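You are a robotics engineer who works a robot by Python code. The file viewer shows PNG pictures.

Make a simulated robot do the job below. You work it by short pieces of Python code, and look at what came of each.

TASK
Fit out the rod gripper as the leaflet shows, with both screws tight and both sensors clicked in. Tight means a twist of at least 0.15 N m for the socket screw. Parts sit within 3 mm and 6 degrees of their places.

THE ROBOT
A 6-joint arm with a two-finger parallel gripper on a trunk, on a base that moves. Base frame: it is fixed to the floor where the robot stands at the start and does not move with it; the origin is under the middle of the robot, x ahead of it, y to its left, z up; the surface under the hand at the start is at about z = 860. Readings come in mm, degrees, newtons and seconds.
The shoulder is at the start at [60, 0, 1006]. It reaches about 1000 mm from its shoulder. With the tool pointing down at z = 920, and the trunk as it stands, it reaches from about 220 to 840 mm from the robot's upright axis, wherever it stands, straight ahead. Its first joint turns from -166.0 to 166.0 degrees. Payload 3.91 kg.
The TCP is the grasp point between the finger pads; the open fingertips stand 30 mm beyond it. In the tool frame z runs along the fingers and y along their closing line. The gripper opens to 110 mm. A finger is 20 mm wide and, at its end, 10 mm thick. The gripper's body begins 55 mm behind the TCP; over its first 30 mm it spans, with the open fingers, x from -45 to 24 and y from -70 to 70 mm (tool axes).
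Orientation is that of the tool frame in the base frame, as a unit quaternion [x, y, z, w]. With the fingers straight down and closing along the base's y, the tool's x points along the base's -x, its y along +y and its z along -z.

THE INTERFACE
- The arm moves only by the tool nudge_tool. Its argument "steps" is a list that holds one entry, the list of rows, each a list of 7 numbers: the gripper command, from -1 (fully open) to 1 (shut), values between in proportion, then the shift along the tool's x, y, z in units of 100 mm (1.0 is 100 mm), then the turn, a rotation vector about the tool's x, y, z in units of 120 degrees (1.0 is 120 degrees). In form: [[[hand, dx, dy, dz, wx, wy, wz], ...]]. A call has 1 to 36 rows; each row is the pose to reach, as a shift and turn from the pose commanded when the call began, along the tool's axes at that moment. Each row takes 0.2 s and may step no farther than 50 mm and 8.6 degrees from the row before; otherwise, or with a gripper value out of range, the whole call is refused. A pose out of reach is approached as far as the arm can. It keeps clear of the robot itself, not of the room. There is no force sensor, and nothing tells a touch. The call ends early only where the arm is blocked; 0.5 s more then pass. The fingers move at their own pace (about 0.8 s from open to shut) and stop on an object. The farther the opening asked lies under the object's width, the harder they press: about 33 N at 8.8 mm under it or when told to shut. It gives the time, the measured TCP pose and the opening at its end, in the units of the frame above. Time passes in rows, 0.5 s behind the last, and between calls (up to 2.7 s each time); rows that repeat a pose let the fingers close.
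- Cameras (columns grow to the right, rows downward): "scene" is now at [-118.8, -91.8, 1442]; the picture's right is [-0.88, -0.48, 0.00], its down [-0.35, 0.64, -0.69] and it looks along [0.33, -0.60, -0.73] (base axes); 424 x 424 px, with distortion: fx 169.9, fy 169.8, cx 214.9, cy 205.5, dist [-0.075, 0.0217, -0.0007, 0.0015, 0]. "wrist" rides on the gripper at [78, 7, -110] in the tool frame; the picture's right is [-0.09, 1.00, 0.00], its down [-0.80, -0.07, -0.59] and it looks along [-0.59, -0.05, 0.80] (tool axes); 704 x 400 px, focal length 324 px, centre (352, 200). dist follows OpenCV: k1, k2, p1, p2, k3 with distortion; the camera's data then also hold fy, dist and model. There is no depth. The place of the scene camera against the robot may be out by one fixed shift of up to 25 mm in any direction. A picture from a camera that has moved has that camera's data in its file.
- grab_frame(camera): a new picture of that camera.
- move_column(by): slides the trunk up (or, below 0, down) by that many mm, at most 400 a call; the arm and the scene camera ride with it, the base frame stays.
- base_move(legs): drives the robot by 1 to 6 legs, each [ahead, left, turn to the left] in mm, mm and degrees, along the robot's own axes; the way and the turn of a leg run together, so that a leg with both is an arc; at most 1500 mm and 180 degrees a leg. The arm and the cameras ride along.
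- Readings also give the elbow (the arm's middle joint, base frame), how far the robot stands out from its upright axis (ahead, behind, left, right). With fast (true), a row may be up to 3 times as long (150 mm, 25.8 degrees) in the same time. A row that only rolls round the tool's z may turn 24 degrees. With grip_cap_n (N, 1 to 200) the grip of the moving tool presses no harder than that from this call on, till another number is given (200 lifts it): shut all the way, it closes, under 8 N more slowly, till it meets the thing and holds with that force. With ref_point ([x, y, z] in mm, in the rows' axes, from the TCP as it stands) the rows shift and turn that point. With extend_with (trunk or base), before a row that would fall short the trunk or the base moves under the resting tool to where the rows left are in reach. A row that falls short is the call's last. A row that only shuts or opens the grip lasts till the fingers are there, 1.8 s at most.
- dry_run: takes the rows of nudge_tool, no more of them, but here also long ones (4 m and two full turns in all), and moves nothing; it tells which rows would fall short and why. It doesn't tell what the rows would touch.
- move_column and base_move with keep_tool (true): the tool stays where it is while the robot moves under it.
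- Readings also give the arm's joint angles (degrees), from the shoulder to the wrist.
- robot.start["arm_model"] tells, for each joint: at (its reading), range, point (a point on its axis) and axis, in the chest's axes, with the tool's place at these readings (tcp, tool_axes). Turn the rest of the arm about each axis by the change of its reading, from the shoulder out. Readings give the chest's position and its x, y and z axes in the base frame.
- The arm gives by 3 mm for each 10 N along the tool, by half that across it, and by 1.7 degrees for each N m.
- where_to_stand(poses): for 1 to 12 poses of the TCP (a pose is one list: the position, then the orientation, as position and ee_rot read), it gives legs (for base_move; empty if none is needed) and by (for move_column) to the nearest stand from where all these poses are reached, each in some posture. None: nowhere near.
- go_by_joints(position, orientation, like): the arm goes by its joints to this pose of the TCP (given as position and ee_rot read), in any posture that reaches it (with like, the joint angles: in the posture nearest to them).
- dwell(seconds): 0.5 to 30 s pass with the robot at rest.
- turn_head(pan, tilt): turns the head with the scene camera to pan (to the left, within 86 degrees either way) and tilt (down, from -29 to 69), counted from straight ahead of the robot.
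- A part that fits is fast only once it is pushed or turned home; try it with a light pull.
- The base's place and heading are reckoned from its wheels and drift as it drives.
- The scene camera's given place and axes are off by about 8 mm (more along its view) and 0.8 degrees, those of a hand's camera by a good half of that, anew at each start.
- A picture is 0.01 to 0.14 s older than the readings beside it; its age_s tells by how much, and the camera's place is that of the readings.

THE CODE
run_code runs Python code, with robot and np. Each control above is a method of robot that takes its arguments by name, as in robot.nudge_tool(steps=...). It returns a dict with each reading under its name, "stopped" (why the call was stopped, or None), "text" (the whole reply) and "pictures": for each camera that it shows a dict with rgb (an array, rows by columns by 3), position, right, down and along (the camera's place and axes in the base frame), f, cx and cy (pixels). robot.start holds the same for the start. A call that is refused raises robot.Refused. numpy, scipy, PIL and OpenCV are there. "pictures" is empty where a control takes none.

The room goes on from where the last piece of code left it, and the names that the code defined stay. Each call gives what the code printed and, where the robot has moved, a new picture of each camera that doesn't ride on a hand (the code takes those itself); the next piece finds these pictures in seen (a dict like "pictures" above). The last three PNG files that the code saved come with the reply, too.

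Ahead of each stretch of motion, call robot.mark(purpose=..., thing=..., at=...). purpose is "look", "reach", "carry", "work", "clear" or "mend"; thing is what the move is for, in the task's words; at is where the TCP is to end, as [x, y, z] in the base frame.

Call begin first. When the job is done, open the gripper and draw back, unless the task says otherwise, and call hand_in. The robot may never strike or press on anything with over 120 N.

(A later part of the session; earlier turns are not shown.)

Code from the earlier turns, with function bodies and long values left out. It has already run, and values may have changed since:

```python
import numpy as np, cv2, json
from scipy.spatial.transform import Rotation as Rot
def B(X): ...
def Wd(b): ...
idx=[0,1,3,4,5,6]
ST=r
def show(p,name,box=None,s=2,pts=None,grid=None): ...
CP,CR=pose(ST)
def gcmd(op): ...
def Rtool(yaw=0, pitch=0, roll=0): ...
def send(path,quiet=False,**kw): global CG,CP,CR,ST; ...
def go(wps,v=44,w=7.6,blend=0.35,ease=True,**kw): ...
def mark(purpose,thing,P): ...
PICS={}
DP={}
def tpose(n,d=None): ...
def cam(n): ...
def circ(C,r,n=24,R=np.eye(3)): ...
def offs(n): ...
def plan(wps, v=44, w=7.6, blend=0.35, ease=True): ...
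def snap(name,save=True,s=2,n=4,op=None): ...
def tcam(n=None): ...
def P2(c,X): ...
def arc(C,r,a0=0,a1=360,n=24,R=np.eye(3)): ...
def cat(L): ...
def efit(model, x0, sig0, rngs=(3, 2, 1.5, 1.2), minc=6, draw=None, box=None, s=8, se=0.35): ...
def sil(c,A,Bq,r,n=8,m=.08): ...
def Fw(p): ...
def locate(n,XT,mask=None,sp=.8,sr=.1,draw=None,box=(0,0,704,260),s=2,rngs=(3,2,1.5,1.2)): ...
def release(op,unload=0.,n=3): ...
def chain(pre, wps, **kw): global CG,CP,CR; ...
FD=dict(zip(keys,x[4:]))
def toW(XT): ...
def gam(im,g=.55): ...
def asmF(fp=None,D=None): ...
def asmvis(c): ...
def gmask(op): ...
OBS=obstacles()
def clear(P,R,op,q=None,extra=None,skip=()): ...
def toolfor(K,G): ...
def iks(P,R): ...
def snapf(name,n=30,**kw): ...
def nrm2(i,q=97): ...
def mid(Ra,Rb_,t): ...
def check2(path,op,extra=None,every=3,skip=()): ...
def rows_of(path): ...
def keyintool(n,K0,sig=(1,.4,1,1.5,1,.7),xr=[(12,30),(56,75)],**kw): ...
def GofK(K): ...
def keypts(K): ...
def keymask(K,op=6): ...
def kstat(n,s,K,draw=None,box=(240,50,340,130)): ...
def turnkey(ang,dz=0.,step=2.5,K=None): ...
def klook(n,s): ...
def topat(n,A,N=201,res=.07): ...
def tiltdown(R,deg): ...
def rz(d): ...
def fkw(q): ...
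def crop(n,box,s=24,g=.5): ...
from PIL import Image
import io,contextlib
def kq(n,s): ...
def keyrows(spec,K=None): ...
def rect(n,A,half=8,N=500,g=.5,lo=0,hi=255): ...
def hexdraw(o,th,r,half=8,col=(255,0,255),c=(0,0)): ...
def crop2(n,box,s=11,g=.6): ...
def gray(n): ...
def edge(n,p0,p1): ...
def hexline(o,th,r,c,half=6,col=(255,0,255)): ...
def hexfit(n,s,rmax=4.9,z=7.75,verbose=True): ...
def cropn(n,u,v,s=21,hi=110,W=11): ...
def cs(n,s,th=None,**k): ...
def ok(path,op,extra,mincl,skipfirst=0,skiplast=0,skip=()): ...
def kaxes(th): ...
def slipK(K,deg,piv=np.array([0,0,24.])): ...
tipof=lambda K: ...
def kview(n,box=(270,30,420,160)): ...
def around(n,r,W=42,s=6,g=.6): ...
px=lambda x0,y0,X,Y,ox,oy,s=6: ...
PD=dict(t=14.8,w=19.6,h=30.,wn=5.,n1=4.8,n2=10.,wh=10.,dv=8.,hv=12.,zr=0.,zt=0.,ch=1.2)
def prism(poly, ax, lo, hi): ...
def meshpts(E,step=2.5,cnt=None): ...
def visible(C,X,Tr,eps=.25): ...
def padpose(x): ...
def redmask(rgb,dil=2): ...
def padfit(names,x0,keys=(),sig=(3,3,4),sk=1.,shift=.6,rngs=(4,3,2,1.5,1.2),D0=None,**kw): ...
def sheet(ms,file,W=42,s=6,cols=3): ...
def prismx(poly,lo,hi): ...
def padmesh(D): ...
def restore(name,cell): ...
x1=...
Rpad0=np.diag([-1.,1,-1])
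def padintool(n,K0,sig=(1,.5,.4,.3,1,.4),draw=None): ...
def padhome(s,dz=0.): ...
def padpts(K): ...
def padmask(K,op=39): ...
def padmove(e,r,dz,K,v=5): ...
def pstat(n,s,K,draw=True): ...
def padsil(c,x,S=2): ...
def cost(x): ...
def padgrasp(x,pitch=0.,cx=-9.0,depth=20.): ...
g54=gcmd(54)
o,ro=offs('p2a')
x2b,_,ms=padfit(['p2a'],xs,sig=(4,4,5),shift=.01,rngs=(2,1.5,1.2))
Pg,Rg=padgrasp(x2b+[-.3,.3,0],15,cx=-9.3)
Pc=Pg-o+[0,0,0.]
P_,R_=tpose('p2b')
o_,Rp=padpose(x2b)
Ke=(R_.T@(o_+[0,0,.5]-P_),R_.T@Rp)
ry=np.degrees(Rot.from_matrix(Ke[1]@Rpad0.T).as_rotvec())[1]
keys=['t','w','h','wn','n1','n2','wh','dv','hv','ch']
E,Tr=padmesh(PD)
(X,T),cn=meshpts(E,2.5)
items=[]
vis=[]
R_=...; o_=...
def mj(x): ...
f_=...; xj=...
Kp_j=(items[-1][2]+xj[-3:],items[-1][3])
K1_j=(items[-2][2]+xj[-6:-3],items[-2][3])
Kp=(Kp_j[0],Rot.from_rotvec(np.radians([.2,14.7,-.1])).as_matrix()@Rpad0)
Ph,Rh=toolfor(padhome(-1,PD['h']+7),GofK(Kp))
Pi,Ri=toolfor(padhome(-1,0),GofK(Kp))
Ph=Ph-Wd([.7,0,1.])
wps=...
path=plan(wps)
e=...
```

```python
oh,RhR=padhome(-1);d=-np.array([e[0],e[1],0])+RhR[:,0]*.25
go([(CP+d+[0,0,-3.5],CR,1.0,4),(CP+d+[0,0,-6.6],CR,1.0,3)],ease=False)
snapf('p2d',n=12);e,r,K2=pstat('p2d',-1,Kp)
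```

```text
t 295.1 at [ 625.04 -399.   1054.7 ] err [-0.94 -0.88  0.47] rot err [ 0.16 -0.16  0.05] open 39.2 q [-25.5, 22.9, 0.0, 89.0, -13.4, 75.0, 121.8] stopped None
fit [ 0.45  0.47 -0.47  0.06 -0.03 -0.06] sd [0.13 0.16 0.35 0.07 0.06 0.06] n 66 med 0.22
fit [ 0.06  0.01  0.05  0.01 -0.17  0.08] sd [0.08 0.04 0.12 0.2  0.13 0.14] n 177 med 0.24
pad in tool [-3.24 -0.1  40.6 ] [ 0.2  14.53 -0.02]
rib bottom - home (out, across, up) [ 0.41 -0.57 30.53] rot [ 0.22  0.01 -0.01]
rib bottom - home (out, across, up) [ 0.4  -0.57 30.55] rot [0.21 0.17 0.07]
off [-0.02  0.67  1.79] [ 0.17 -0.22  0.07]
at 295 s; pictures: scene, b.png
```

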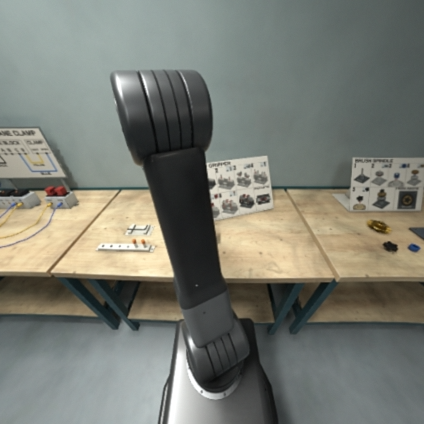

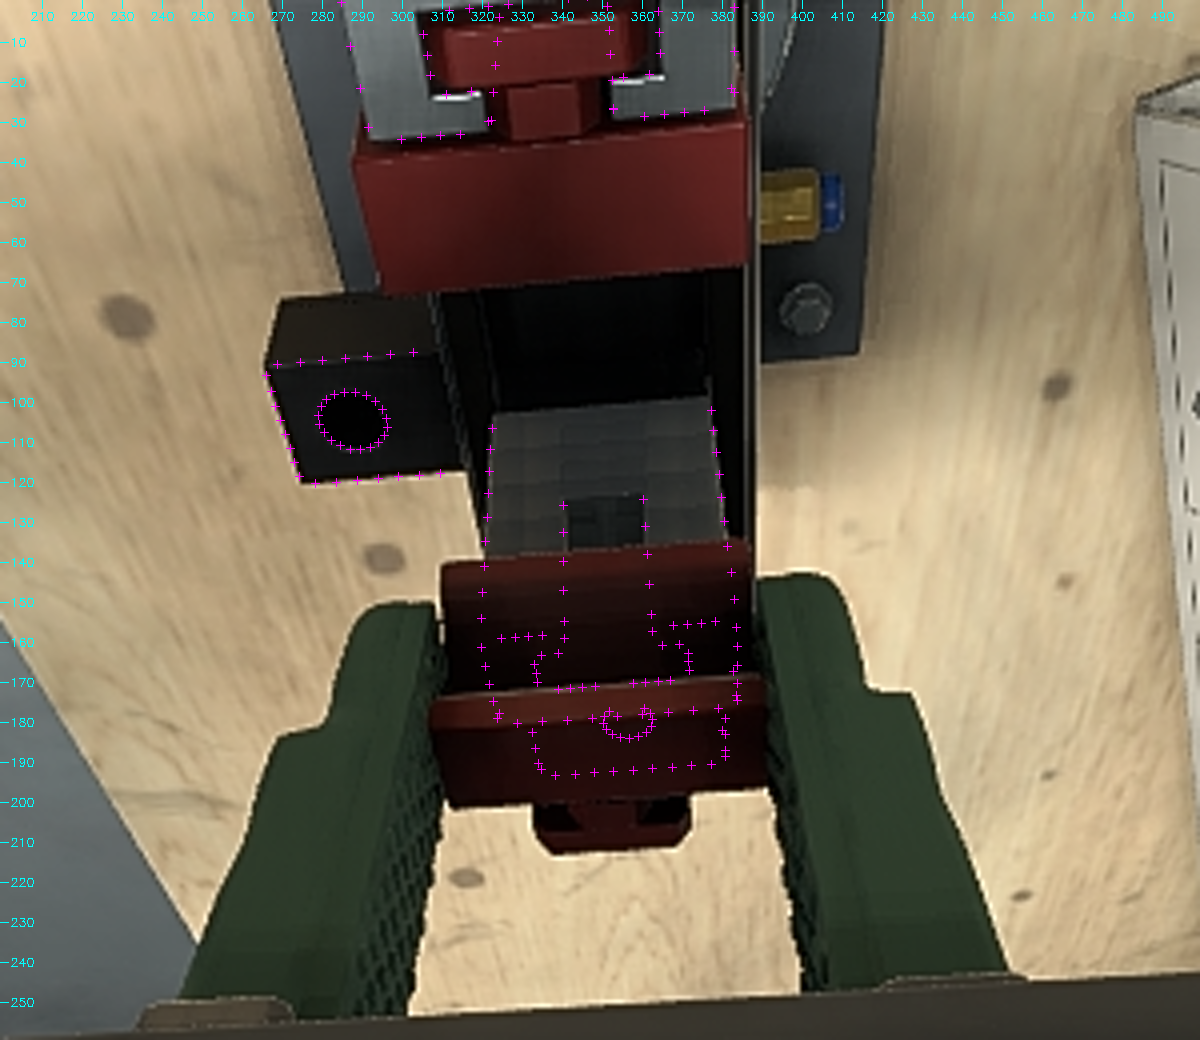

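```python
d=RhR[:,1]*.3-RhR[:,0]*.1
send([(CP+d+[0,0,-1.5],CR,1.0),(CP+d+[0,0,-3.3],CR,1.0),(CP+d+[0,0,-5.2],CR,1.0)])
snapf('p2e',n=8);e,r,K2=pstat('p2e',-1,Kp)
if e[2]<27.5:
    go([(CP+[0,0,-e[2]+3.5],CR,1.0,7),(CP+[0,0,-e[2]-4.5],CR,1.0,3)],ease=False)
    snapf('p2f',n=12);e,r,K2=pstat('p2f',-1,Kp)
```

```text
t 295.9 at [ 625.82 -397.89 1049.7 ] err [-0.46  0.14  0.67] rot err [ 0.16 -0.16  0.05] open 39.2 q [-25.5, 23.4, 0.0, 89.6, -13.5, 74.0, 122.1] stopped None
fit [ 0.26  0.12 -0.75  0.1   0.06 -0.03] sd [0.1  0.12 0.28 0.07 0.06 0.06] n 72 med 0.2
fit [ 0.09  0.01  0.02  0.03 -0.19  0.07] sd [0.08 0.04 0.12 0.21 0.13 0.15] n 180 med 0.24
pad in tool [-3.22 -0.11 40.57] [ 0.22 14.51 -0.03]
rib bottom - home (out, across, up) [ 0.39 -0.16 23.98] rot [ 0.21 -0.05  0.03]
rib bottom - home (out, across, up) [ 0.41 -0.15 23.98] rot [0.22 0.14 0.1 ]
off [0.09 0.58 0.4 ] [ 0.14 -0.22  0.1 ]
t 297.3 at [ 624.63 -397.16 1024.9 ] err [-1.65  0.86  4.34] rot err [ 0.   -0.23 -0.04] open 39.2 q [-25.6, 25.2, 0.0, 91.6, -14.0, 70.4, 123.2] stopped None
fit [ 0.17  0.9  -0.65  0.15  0.09  0.03] sd [0.06 0.05 0.11 0.04 0.04 0.03] n 113 med 0.22
fit [ 0.18  0.09 -0.15  0.18 -0.56  0.13] sd [0.08 0.05 0.13 0.21 0.14 0.15] n 172 med 0.3
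pad in tool [-3.26 -0.09 40.38] [ 0.37 14.14  0.05]
rib bottom - home (out, across, up) [-0.16  0.04  0.19] rot [ 0.04 -0.65 -0.07]
rib bottom - home (out, across, up) [-0.13  0.04 -0.06] rot [ 0.19 -0.1   0.11]
off [0.32 1.28 4.75] [-0.1  -0.18  0.11]
at 297 s; pictures: scene, b.png
```

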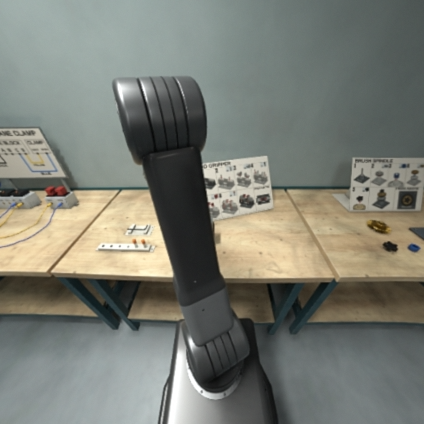

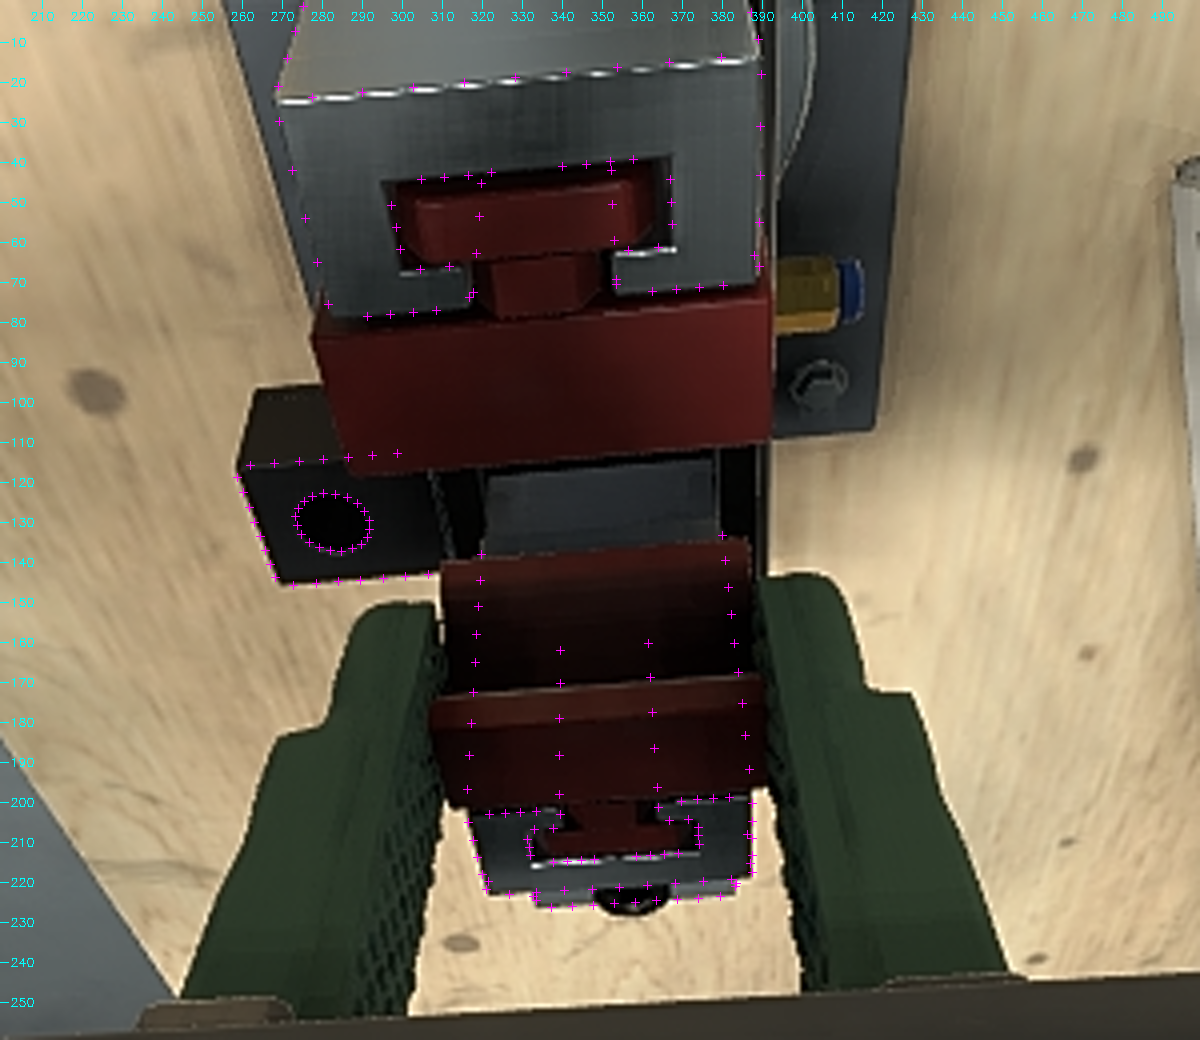

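```python
o_,R_=padhome(-1);OBS['padR']=(o_+R_@[-7.4,0,14.6],np.array([7.5,19.7,14.7]),R_)
im=PICS['leaf2']['rgb'];a=cv2.resize(im[30:210,190:480][::-1,::-1],None,fx=5,fy=5,interpolation=cv2.INTER_CUBIC);Image.fromarray(a).save('a.png')
S0=Wd([573.1,-176.4,900]);out=[]
for n,p in PICS.items():
    try:
        c=cam(n);v=S0-c['position']
        if v@c['along']<=0: continue
        uv=P2(c,np.array([S0]))[0]
        if 15<uv[0]<690 and 15<uv[1]<385 and gmask(p['open'])[int(uv[1]),int(uv[0])]: out.append((n,uv.round(0),round(np.linalg.norm(v)),np.degrees(np.arcsin(-v[2]/np.linalg.norm(v))).round(0)))
    except Exception as ex: pass
for o in out: print(o)
```

```text
('fix1', array([612.,  58.]), 374, np.float64(52.0))
('rack1', array([320., 107.]), 282, np.float64(69.0))
('pin1a', array([ 98., 139.]), 266, np.float64(45.0))
('pin1b', array([ 33., 192.]), 228, np.float64(35.0))
('tmp', array([ 33., 191.]), 228, np.float64(36.0))
('pin1c', array([ 32., 192.]), 229, np.float64(35.0))
('s1c', array([213., 123.]), 326, np.float64(58.0))
('s1d', array([196., 139.]), 295, np.float64(54.0))
('s1e', array([168.,  51.]), 274, np.float64(60.0))
('s1f', array([191., 136.]), 291, np.float64(54.0))
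('s1ge', array([167.,  54.]), 271, np.float64(60.0))
('s1g', array([190., 137.]), 290, np.float64(54.0))
('s1he', array([166.,  54.]), 271, np.float64(60.0))
('s1h', array([192., 135.]), 290, np.float64(54.0))
('s1ie', array([166.,  54.]), 271, np.float64(60.0))
('s1i', array([193., 136.]), 290, np.float64(54.0))
('s1j1', array([466., 190.]), 304, np.float64(51.0))
('s1j4', array([166.,  28.]), 266, np.float64(62.0))
('s1j5', array([168.,  28.]), 266, np.float64(62.0))
('s2a', array([236.,  18.]), 150, np.float64(71.0))
('s2c', array([ 76., 175.]), 428, np.float64(40.0))
('s2d', array([ 49., 197.]), 407, np.float64(36.0))
('s2f', array([ 45., 198.]), 404, np.float64(36.0))
('s2g', array([ 45., 198.]), 405, np.float64(35.0))
('s2h', array([ 46., 197.]), 405, np.float64(35.0))
('s2i', array([ 44., 198.]), 405, np.float64(36.0))
('k13', array([ 51., 290.]), 226, np.float64(67.0))
('k14', array([ 98., 298.]), 236, np.float64(62.0))
('k15', array([ 71., 293.]), 229, np.float64(65.0))
('k16', array([ 83., 295.]), 232, np.float64(64.0))
('k17', array([ 74., 289.]), 250, np.float64(65.0))
at 297 s; pictures: a.png
```

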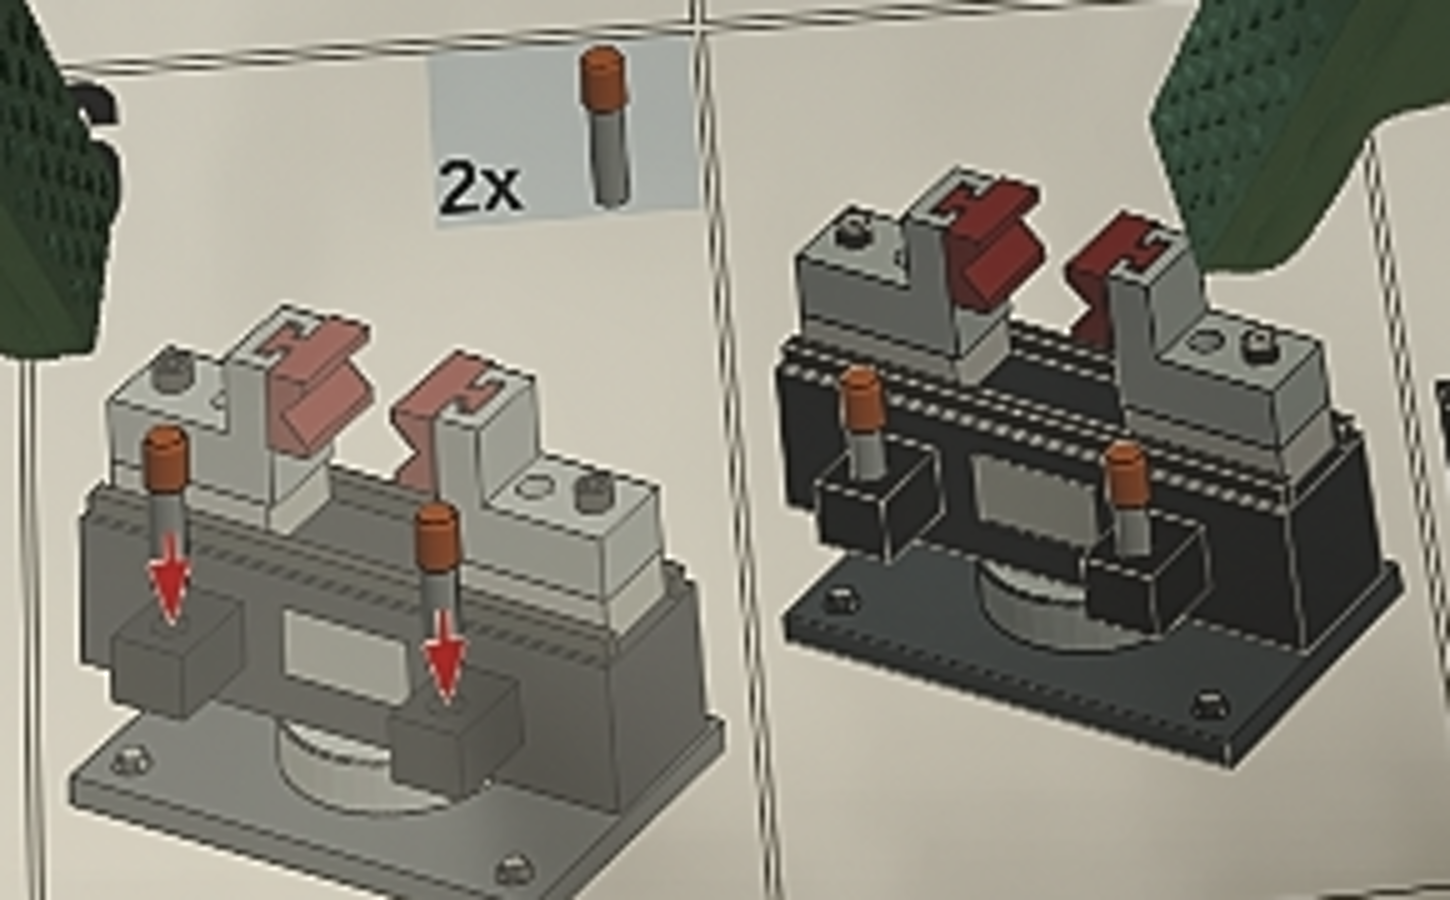

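```python
Sm=Wd([573.5,-156,900])
Image.fromarray(np.vstack([np.hstack([around(n,Sm,62,4,.9) for n in ns]) for ns in (('pin1a','pin1b','s1f'),('s2g','rack1','s2a'))])).save('a.png')
```

```text
at 297 s; pictures: a.png
```

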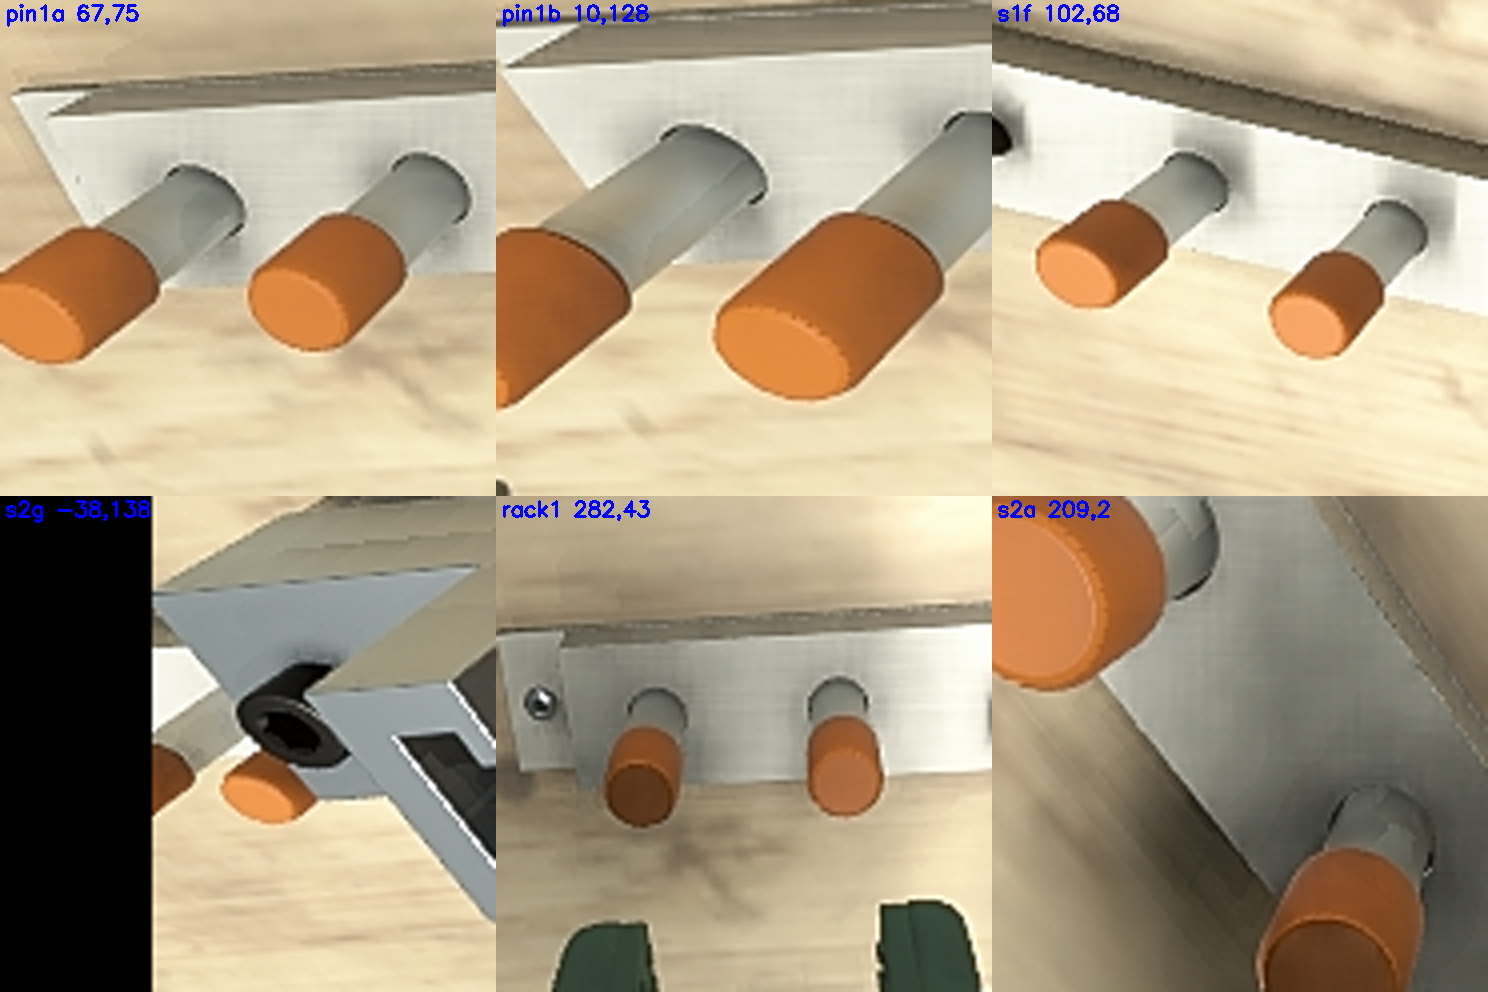

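```python
SD=dict(rc=7.5,Lc=19.,rs=6.,L=58.)
def sensedges(c,top,ax,D,z1=42.,tip=False,toparc=True):
    # top: centre of the cap's top, ax: unit axis pointing up (toward the cap)
    v=c['position']-top;v=v-ax*(v@ax);v/=np.linalg.norm(v);Rv=np.array([v,np.cross(ax,v),ax]).T
    el=np.arctan2((c['position']-top)@ax,np.linalg.norm(np.cross(c['position']-top,ax)));hid=(D['rc']-D['rs'])*np.tan(el)+2
    L=sil(c,top-ax*1.5,top-ax*D['Lc'],D['rc'],6)+sil(c,top-ax*(D['Lc']+min(hid+5,14)),top-ax*z1,D['rs'],8)
    L.append(arc(top-ax*D['Lc'],D['rc'],-65,65,9,Rv))
    if toparc: L.append(arc(top-ax*.45,D['rc']-.3,110,250,11,Rv))
    if tip: L.append(arc(top-ax*(D['L']-.5),D['rs']-.3,-60,60,9,Rv))
    return cat(L)
def axof(t): a=np.array([np.tan(np.radians(t[0])),np.tan(np.radians(t[1])),1.]);return a/np.linalg.norm(a)
ns=['pin1a','pin1b','s1f','rack1','s1d','s1j5'];cs3=[cam(n) for n in ns]
def msens(x):
    D=dict(SD,rc=x[10],Lc=x[11],rs=x[12]);out=[]
    for i,c in enumerate(cs3):
        out.append((c,*cat([sensedges(c,Wd(x[5*k:5*k+3])+x[13+3*i:16+3*i],Wd(axof(x[5*k+3:5*k+5])),D) for k in (0,1)])))
    return out
with contextlib.redirect_stdout(io.StringIO()) as f_:
    xs=efit(msens,[573.1,-176.4,921.5,0,0,574.1,-136.3,921.5,0,0,7.5,19,6]+[0]*3*len(ns),[1.5,1.5,1.5,2,2]*2+[.5,2,.3]+[.5]*3*len(ns),rngs=(4,3,2,1.5,1.2))
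print(f_.getvalue()[-25:],xs[:13].round(2),xs[13:].reshape(-1,3).round(1));sheet(msens(xs),'a.png',W=62,s=4)
```

```text
0.3  0.41] n 510 med 0.1
 [ 572.85 -176.36  921.53    0.14   -0.11  573.99 -136.42  921.6     0.17   -0.14    7.36   17.59    5.93] [[ 0.3  0.2  0.5]
 [ 0.2  0.3  0.5]
 [-0.4  0.  -0.4]
 [ 0.3 -0.2  0.1]
 [-0.3 -0.1 -0.5]
 [-0.1 -0.3 -0.3]]
at 297 s; pictures: a.png
```

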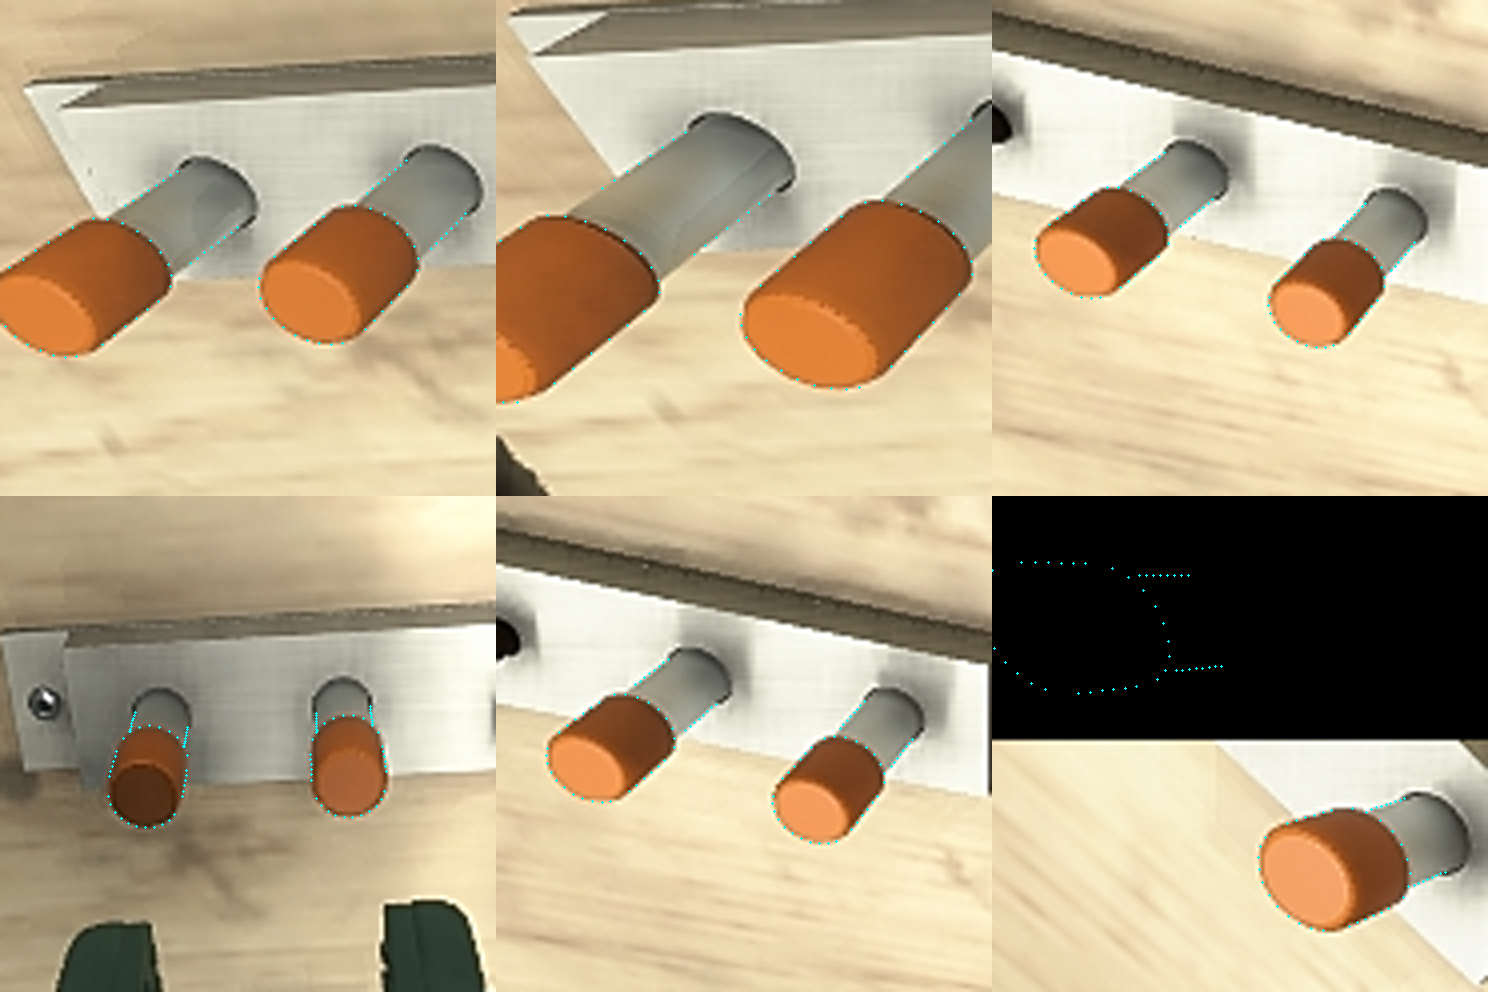

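```python
SD.update(rc=7.36,Lc=17.6,rs=5.93,L=55.);SENS=[Wd(xs[0:3]),Wd(xs[5:8])]
Rs=Rtool(0);g28=gcmd(28);Pg=SENS[0]+[0,0,12.5];Phov=Pg+[0,0,24]
for s in (-1,1):
    H=Fw([FD['sx'],s*FD['sy'],FD['sz']]);Pq=H+[0,0,33+12.5];print(s,B(Pq),iks(Pq,Rs)[0][idx].round(0),clear(Pq,Rs,28,iks(Pq,Rs)[0]))
print(clear(Pg,Rs,28,iks(Pg,Rs)[0],skip=('sens0',)))
pre=release(54,unload=3.5,n=3)
P0_=CP.copy()
wps=[(P0_+[0,0,38]+Wd([0,4,0]),CR,g54,18),(P0_+Wd([-18,45,58]),mid(CR,Rs,.2),g54),(Wd([578,-235,1060]),mid(CR,Rs,.7),g28),(Phov+[0,0,35],mid(CR,Rs,.97),g28),(Phov,Rs,g28,20)]
path=chain(pre,wps);check2(path,54,None,every=2)
if ok(path,28,None,5,7) and ok(path[:-2],54,None,10,7):
    d=robot.dry_run(steps=[rows_of(path[:36])]);print(d['text'][:300])
    if d['text'].startswith('every row'):
        mark('clear','second red V-pad',wps[0][0]);send(path[:7])
        snap('p2h',save=False,n=3)
        mark('reach','first sensor',Pg);send(path[7:])
        snapf('n1a',n=10);show(PICS['n1a'],'a.png',s=2);show(gam(PICS['p2h']['rgb'],.7),'b.png',box=(230,0,470,230),s=5)
```

```text
-1 [ 575.91 -431.21  975.3 ] [-17.  21. 104.   0.  55.  17.] {'fing': (10.2, 'fix14'), 'body': (13.9, 'fix1'), 'back': (43.9, 'fix1'), 'cam': (94.8, 'padR'), 'wrist': (98.9, 'fix1'), 'arm': (112.0, 'fix1')}
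1 [ 579.06 -321.54  975.3 ] [-32.  25.  99.   0.  57.  32.] {'fing': (10.2, 'fix14'), 'body': (13.9, 'fix11'), 'back': (43.9, 'fix11'), 'cam': (93.6, 'padL'), 'wrist': (98.9, 'fix8'), 'arm': (112.1, 'fix11')}
{'fing': (4.3, 'sens1'), 'body': (31.1, 'fix7'), 'back': (43.6, 'fix7'), 'cam': (116.1, 'sens1'), 'wrist': (104.6, 'fix7'), 'arm': (132.2, 'fix7')}
0 [ 626. -398. 1024.] [-25.  26.  92. -14.  70. 123.] 0.0 dq 0 fing (6.9, 'padR')
2 [ 626. -398. 1024.] [-25.  26.  92. -14.  70. 123.] 0.0 dq 0 fing (6.9, 'padR')
4 [ 626. -397. 1029.] [-25.  25.  91. -14.  71. 123.] 0.0 dq 1 fing (6.9, 'padR')
6 [ 625. -391. 1059.] [-26.  23.  88. -13.  76. 121.] 0.0 dq 2 fing (14.1, 'padR')
8 [ 611. -360. 1075.] [-30.  21.  88. -12.  77. 110.] 0.0 dq 6 fing (26.5, 'padL')
10 [ 601. -324. 1074.] [-34.  21.  88. -10.  75. 100.] 0.0 dq 5 fing (28.1, 'fix8')
12 [ 591. -287. 1068.] [-38.  21.  88.  -8.  74.  89.] 0.0 dq 5 fing (41.0, 'fix11')
14 [ 582. -251. 1063.] [-42.  22.  86.  -6.  73.  77.] 0.0 dq 6 fing (56.6, 'fix11')
16 [ 576. -216. 1038.] [-44.  25.  86.  -4.  69.  65.] 0.0 dq 6 fing (49.9, 'fix7')
18 [ 573. -182. 1000.] [-46.  30.  86.  -1.  64.  52.] 0.0 dq 7 fing (47.3, 'sens1')
20 [ 573. -176.  964.] [-47.  33.  87.  -0.  60.  47.] 0.0 dq 2 fing (11.9, 'sens1')
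21 [ 573. -176.  958.] [-47.  34.  88.   0.  59.  47.] 0.0 dq 1 fing (6.0, 'sens1')
rows 22 clear 8.1 dq 6.6 ikerr 0.0 end q [-47.  34.  88.   0.  59.  47.]
rows 20 clear 21.5 dq 6.6 ikerr 0.0 end q [-47.  32.  86.  -0.  62.  49.]
every row is in reach
t 299.3 at [ 623.89 -389.65 1059.9 ] err [-0.96  1.19  0.45] rot err [ 0.22  0.23 -0.14] open 54.0 q [-26.4, 22.8, 0.0, 88.3, -13.0, 75.9, 121.3] stopped None
t 302.7 at [ 573.62 -174.66  960.3 ] err [0.77 1.71 2.27] rot err [-0.07 -0.15 -0.25] open 28.4 q [-46.9, 33.3, 0.0, 87.4, -0.1, 59.1, 47.5] stopped None
at 303 s; pictures: scene, a.png, b.png
```

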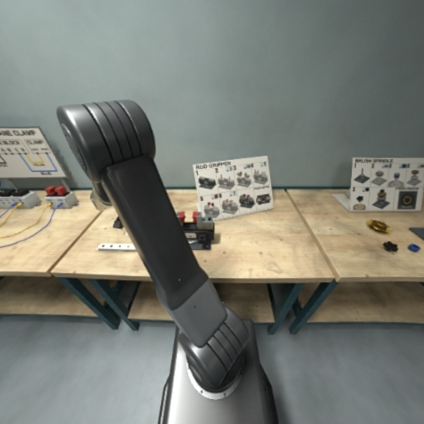

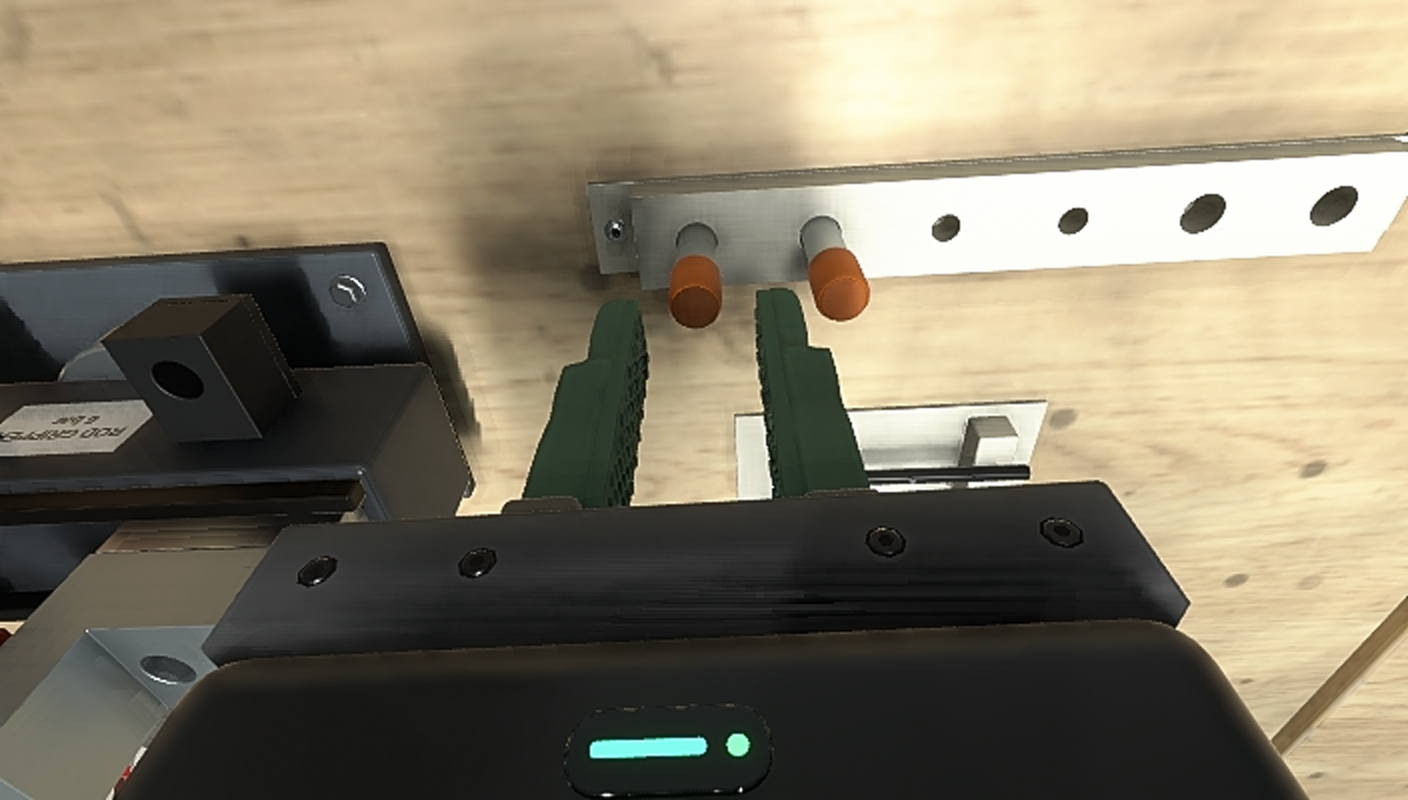

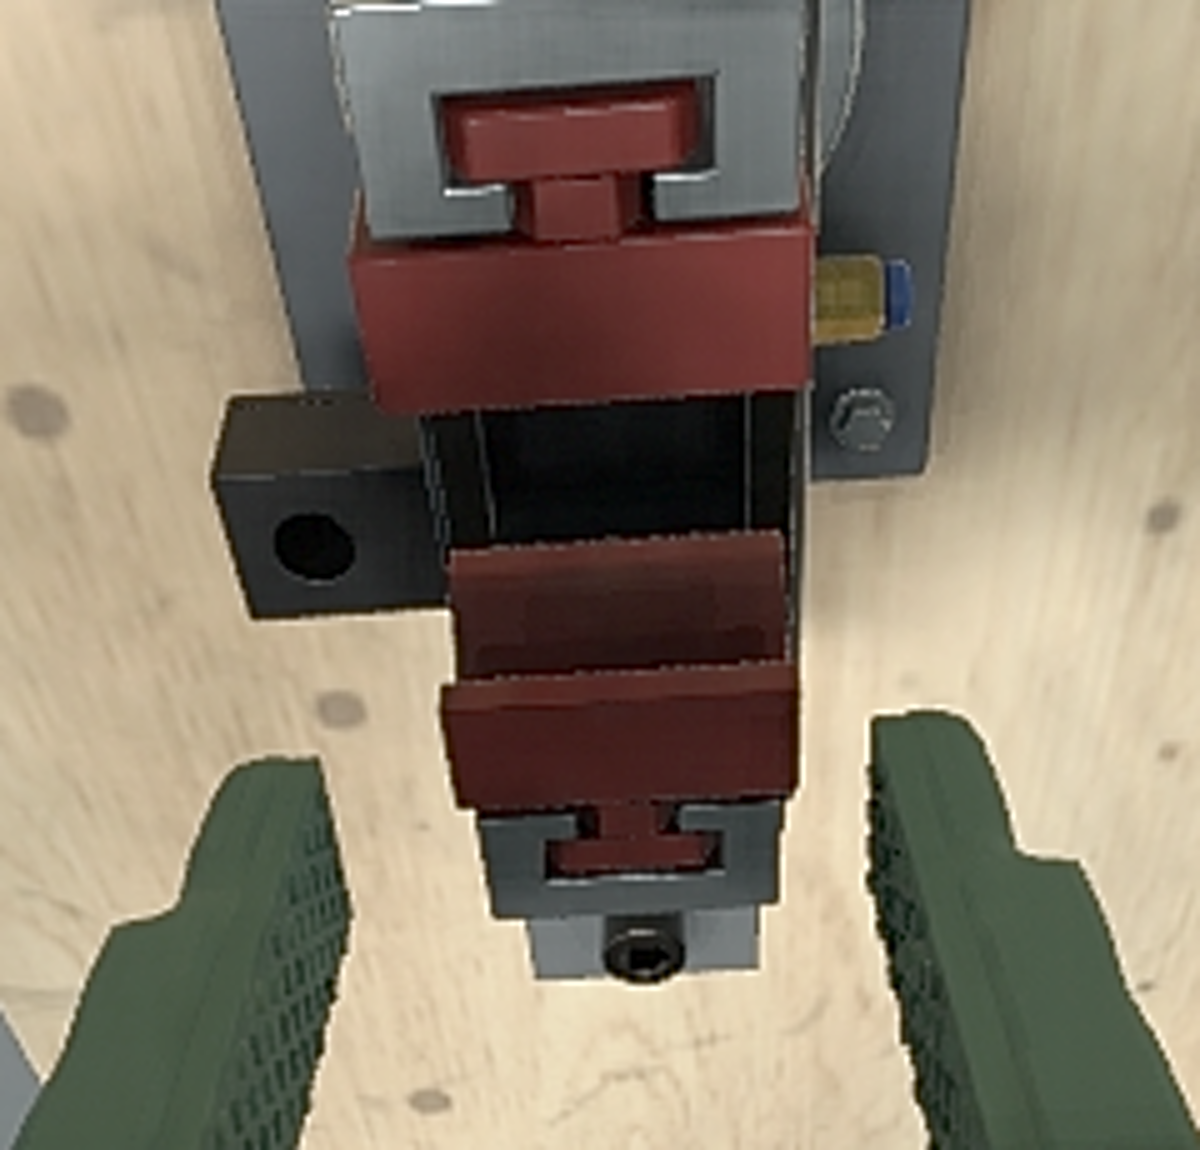

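```python
def locsens(n,ks,draw=None,box=(280,90,460,190)):
    DP[n]=np.zeros(6);c=cam(n);v=asmvis(c);X,T=toW(asmF())
    XT=cat([(X[v],T[v])]+[sensedges(c,SENS[k],np.array([0,0,1.]),SD) for k in ks]*2)
    P,R=locate(n,XT,sp=1.5,rngs=(4,3,2,1.5,1.2),draw=draw,box=box,s=7);o,ro=offs(n);print('off',B(o),B(np.degrees(ro)));return o,ro
o,ro=locsens('n1a',(0,1),'b.png')
if np.abs(o).max()<4:
    Pc=Pg-o+[0,0,.3]
    send(plan([(Pc+[0,0,9],Rs,g28,10),(Pc,Rs,g28,6)]))
    snapf('n1b',n=6);o2,ro2=locsens('n1b',(0,1),'a.png');print('TCP - wanted',B(CP+o2-Pg))
```

```text
fit [-0.61  0.95  0.67  0.05 -0.06  0.09] sd [0.08 0.04 0.09 0.05 0.06 0.03] n 245 med 0.18
off [0.18 1.39 3.23] [ 0.25 -0.24 -0.12]
t 303.9 at [ 571.33 -176.93  931.8 ] err [-1.34  0.83  0.71] rot err [ 0.04 -0.11  0.22] open 28.4 q [-46.8, 35.6, 0.0, 89.3, -0.1, 55.0, 47.0] stopped None
fit [-0.93 -0.05  0.34  0.05  0.02  0.06] sd [0.06 0.03 0.07 0.04 0.06 0.03] n 210 med 0.17
off [-0.79  0.27  2.08] [ 0.14 -0.13  0.32]
TCP - wanted [-0.96 -1.12 -0.85]
at 304 s; pictures: scene, b.png, a.png
```

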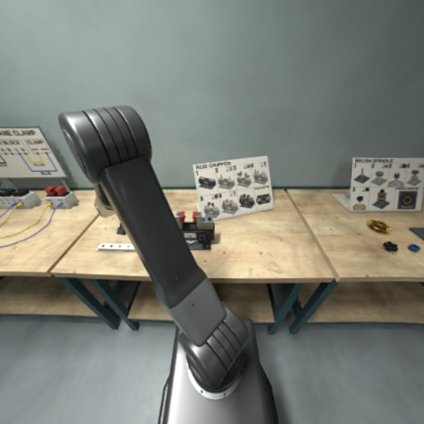

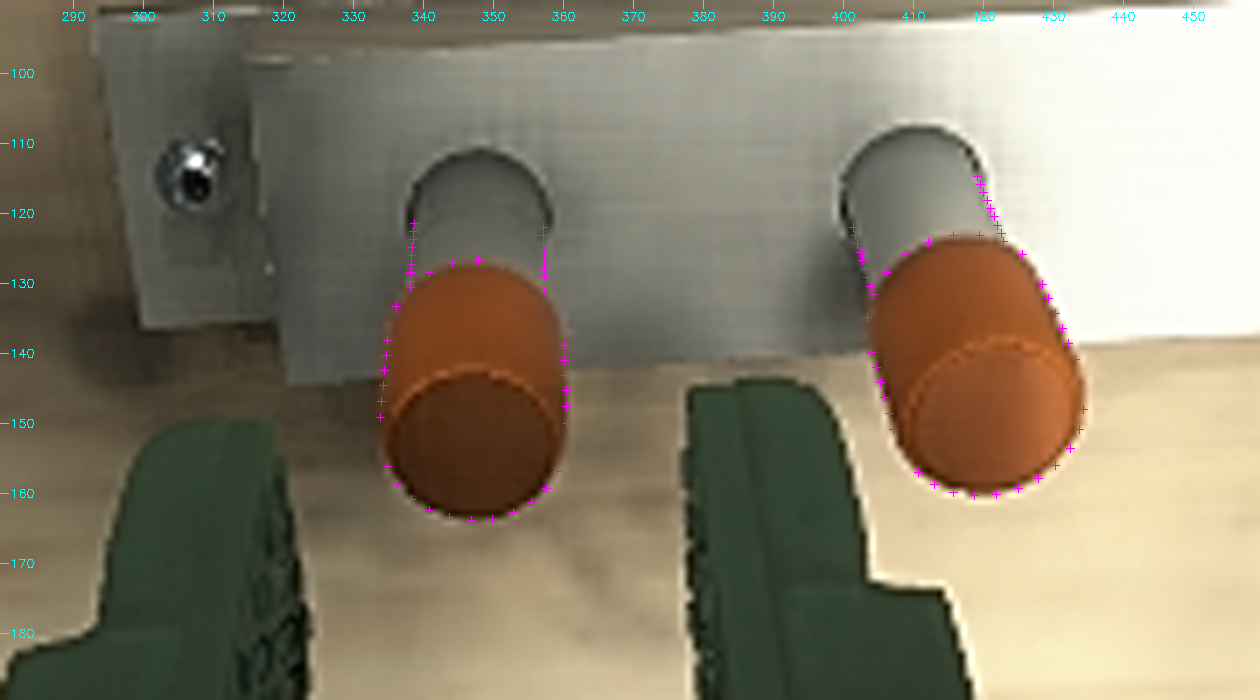

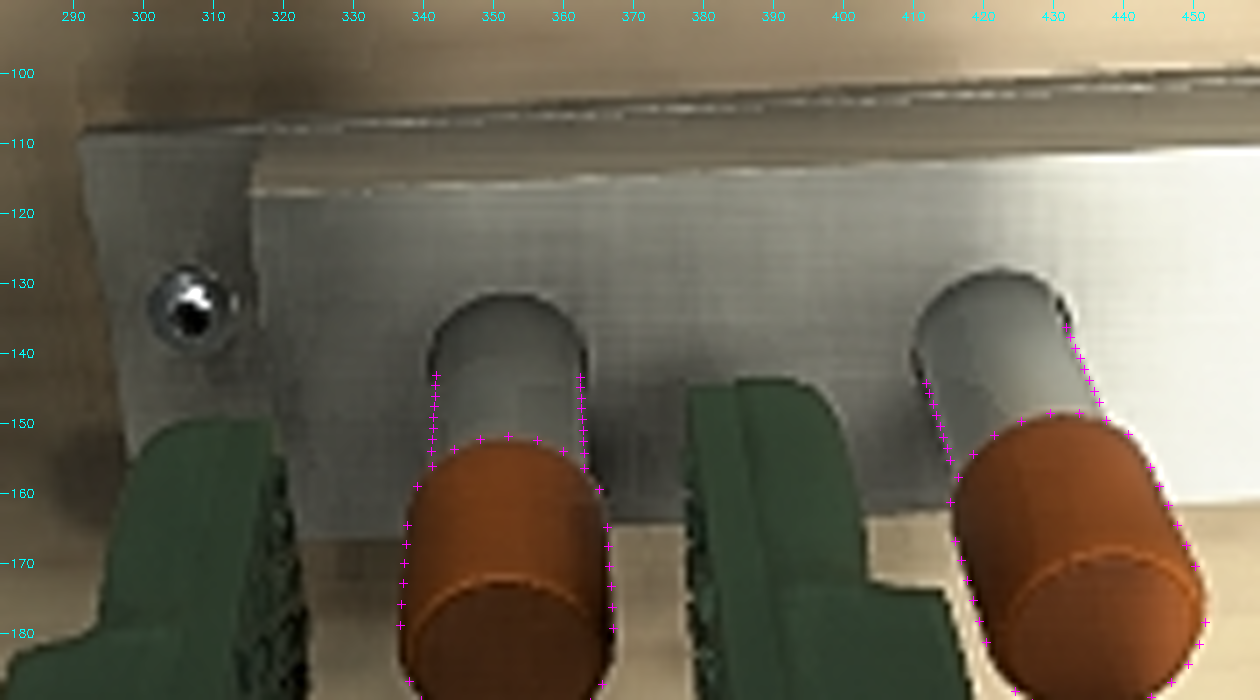

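```python
Pc=CP+Wd([0.7,0.9,0]);send([(Pc,Rs,g28),(Pc,Rs,1.0)])
snapf('n1c',n=6);o3,ro3=locsens('n1c',(1,));P_,R_=tpose('n1c');top0=R_.T@(SENS[0]-P_);print('top in tool',top0)
del OBS['sens0']
def holeof(s): return Fw([FD['sx'],s*FD['sy'],FD['sz']])
def senspts(top,L=59): return np.vstack([circ(top+[0,0,z],6,8) for z in np.linspace(18,L,8)])
H=holeof(-1);Ph=H+[0,0,9+58+12]-Wd([.3,.3,0])
wps=[(CP+[0,0,22],Rs,1.0,11),(CP+Wd([-4,-22,78]),Rs,1.0),(Wd([570,-310,1024]),Rs,1.0),(Ph+Wd([-1,10,11]),Rs,1.0),(Ph,Rs,1.0,10)]
path=plan(wps);check2(path,15,senspts(top0),every=1,skip=('rack',))
if 13<ST['opening']<16 and ok(path,15,senspts(top0),6,0,skip=('rack','table')):
    mark('carry','first sensor to the right block',Ph-[0,0,30]);send(path)
    snapf('n1d',n=12);show(gam(PICS['n1d']['rgb'],.7),'a.png',box=(270,70,430,210),s=8,grid=10)
```

```text
t 304.8 at [ 570.5  -175.04  932.5 ] err [-2.87  1.82  1.41] rot err [0.   0.   0.22] open 13.7 q [-46.8, 35.7, 0.0, 88.9, -0.1, 55.3, 47.0] stopped None
fit [-0.44 -0.84  0.95  0.03 -0.01  0.14] sd [0.09 0.03 0.11 0.05 0.07 0.05] n 144 med 0.22
off [-0.29  0.95  2.59] [ 0.08 -0.09  0.3 ]
top in tool [ 0.25 -0.48 12.16]
0 [ 573. -177.  934.] [-46.  36.  89.   0.  56.  47.] 0.0 dq 0 held (3.3, 'table')
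1 [ 573. -177.  944.] [-46.  35.  88.   0.  57.  47.] 0.0 dq 1 held (12.7, 'table')
2 [ 573. -179.  959.] [-46.  33.  88.   0.  59.  47.] 0.0 dq 2 fing (18.6, 'sens1')
3 [ 570. -194.  996.] [-45.  29.  87.   0.  64.  46.] 0.0 dq 5 held (43.9, 'sens1')
4 [ 570. -227. 1013.] [-42.  25.  89.   0.  65.  43.] 0.0 dq 4 fing (44.2, 'fix14')
5 [ 570. -269. 1018.] [-38.  22.  93.   0.  65.  39.] 0.0 dq 4 held (25.9, 'fix14')
6 [ 570. -310. 1023.] [-33.  20.  95.   0.  65.  34.] 0.0 dq 5 held (22.3, 'fix13')
7 [ 572. -352. 1022.] [-28.  18.  98.   0.  64.  29.] 0.0 dq 5 held (21.5, 'fix14')
8 [ 573. -394. 1021.] [-22.  17.  99.   0.  64.  23.] 0.0 dq 6 held (18.6, 'fix14')
9 [ 575. -424. 1017.] [-18.  17. 100.   0.  63.  19.] 0.0 dq 4 held (16.4, 'fix14')
10 [ 575. -429. 1011.] [-17.  17. 101.   0.  62.  18.] 0.0 dq 1 held (10.1, 'fix6')
11 [ 576. -432. 1009.] [-17.  18. 101.   0.  61.  17.] 0.0 dq 0 held (7.8, 'fix6')
rows 12 clear 7.8 dq 5.7 ikerr 0.0 end q [-17.  18. 101.   0.  61.  17.]
t 307.5 at [ 573.9  -432.42 1009.6 ] err [-1.71 -0.91  0.8 ] rot err [-0.04  0.11  0.22] open 13.7 q [-17.3, 17.5, 0.0, 101.3, -0.1, 61.2, 17.4] stopped None
at 308 s; pictures: scene, a.png
```

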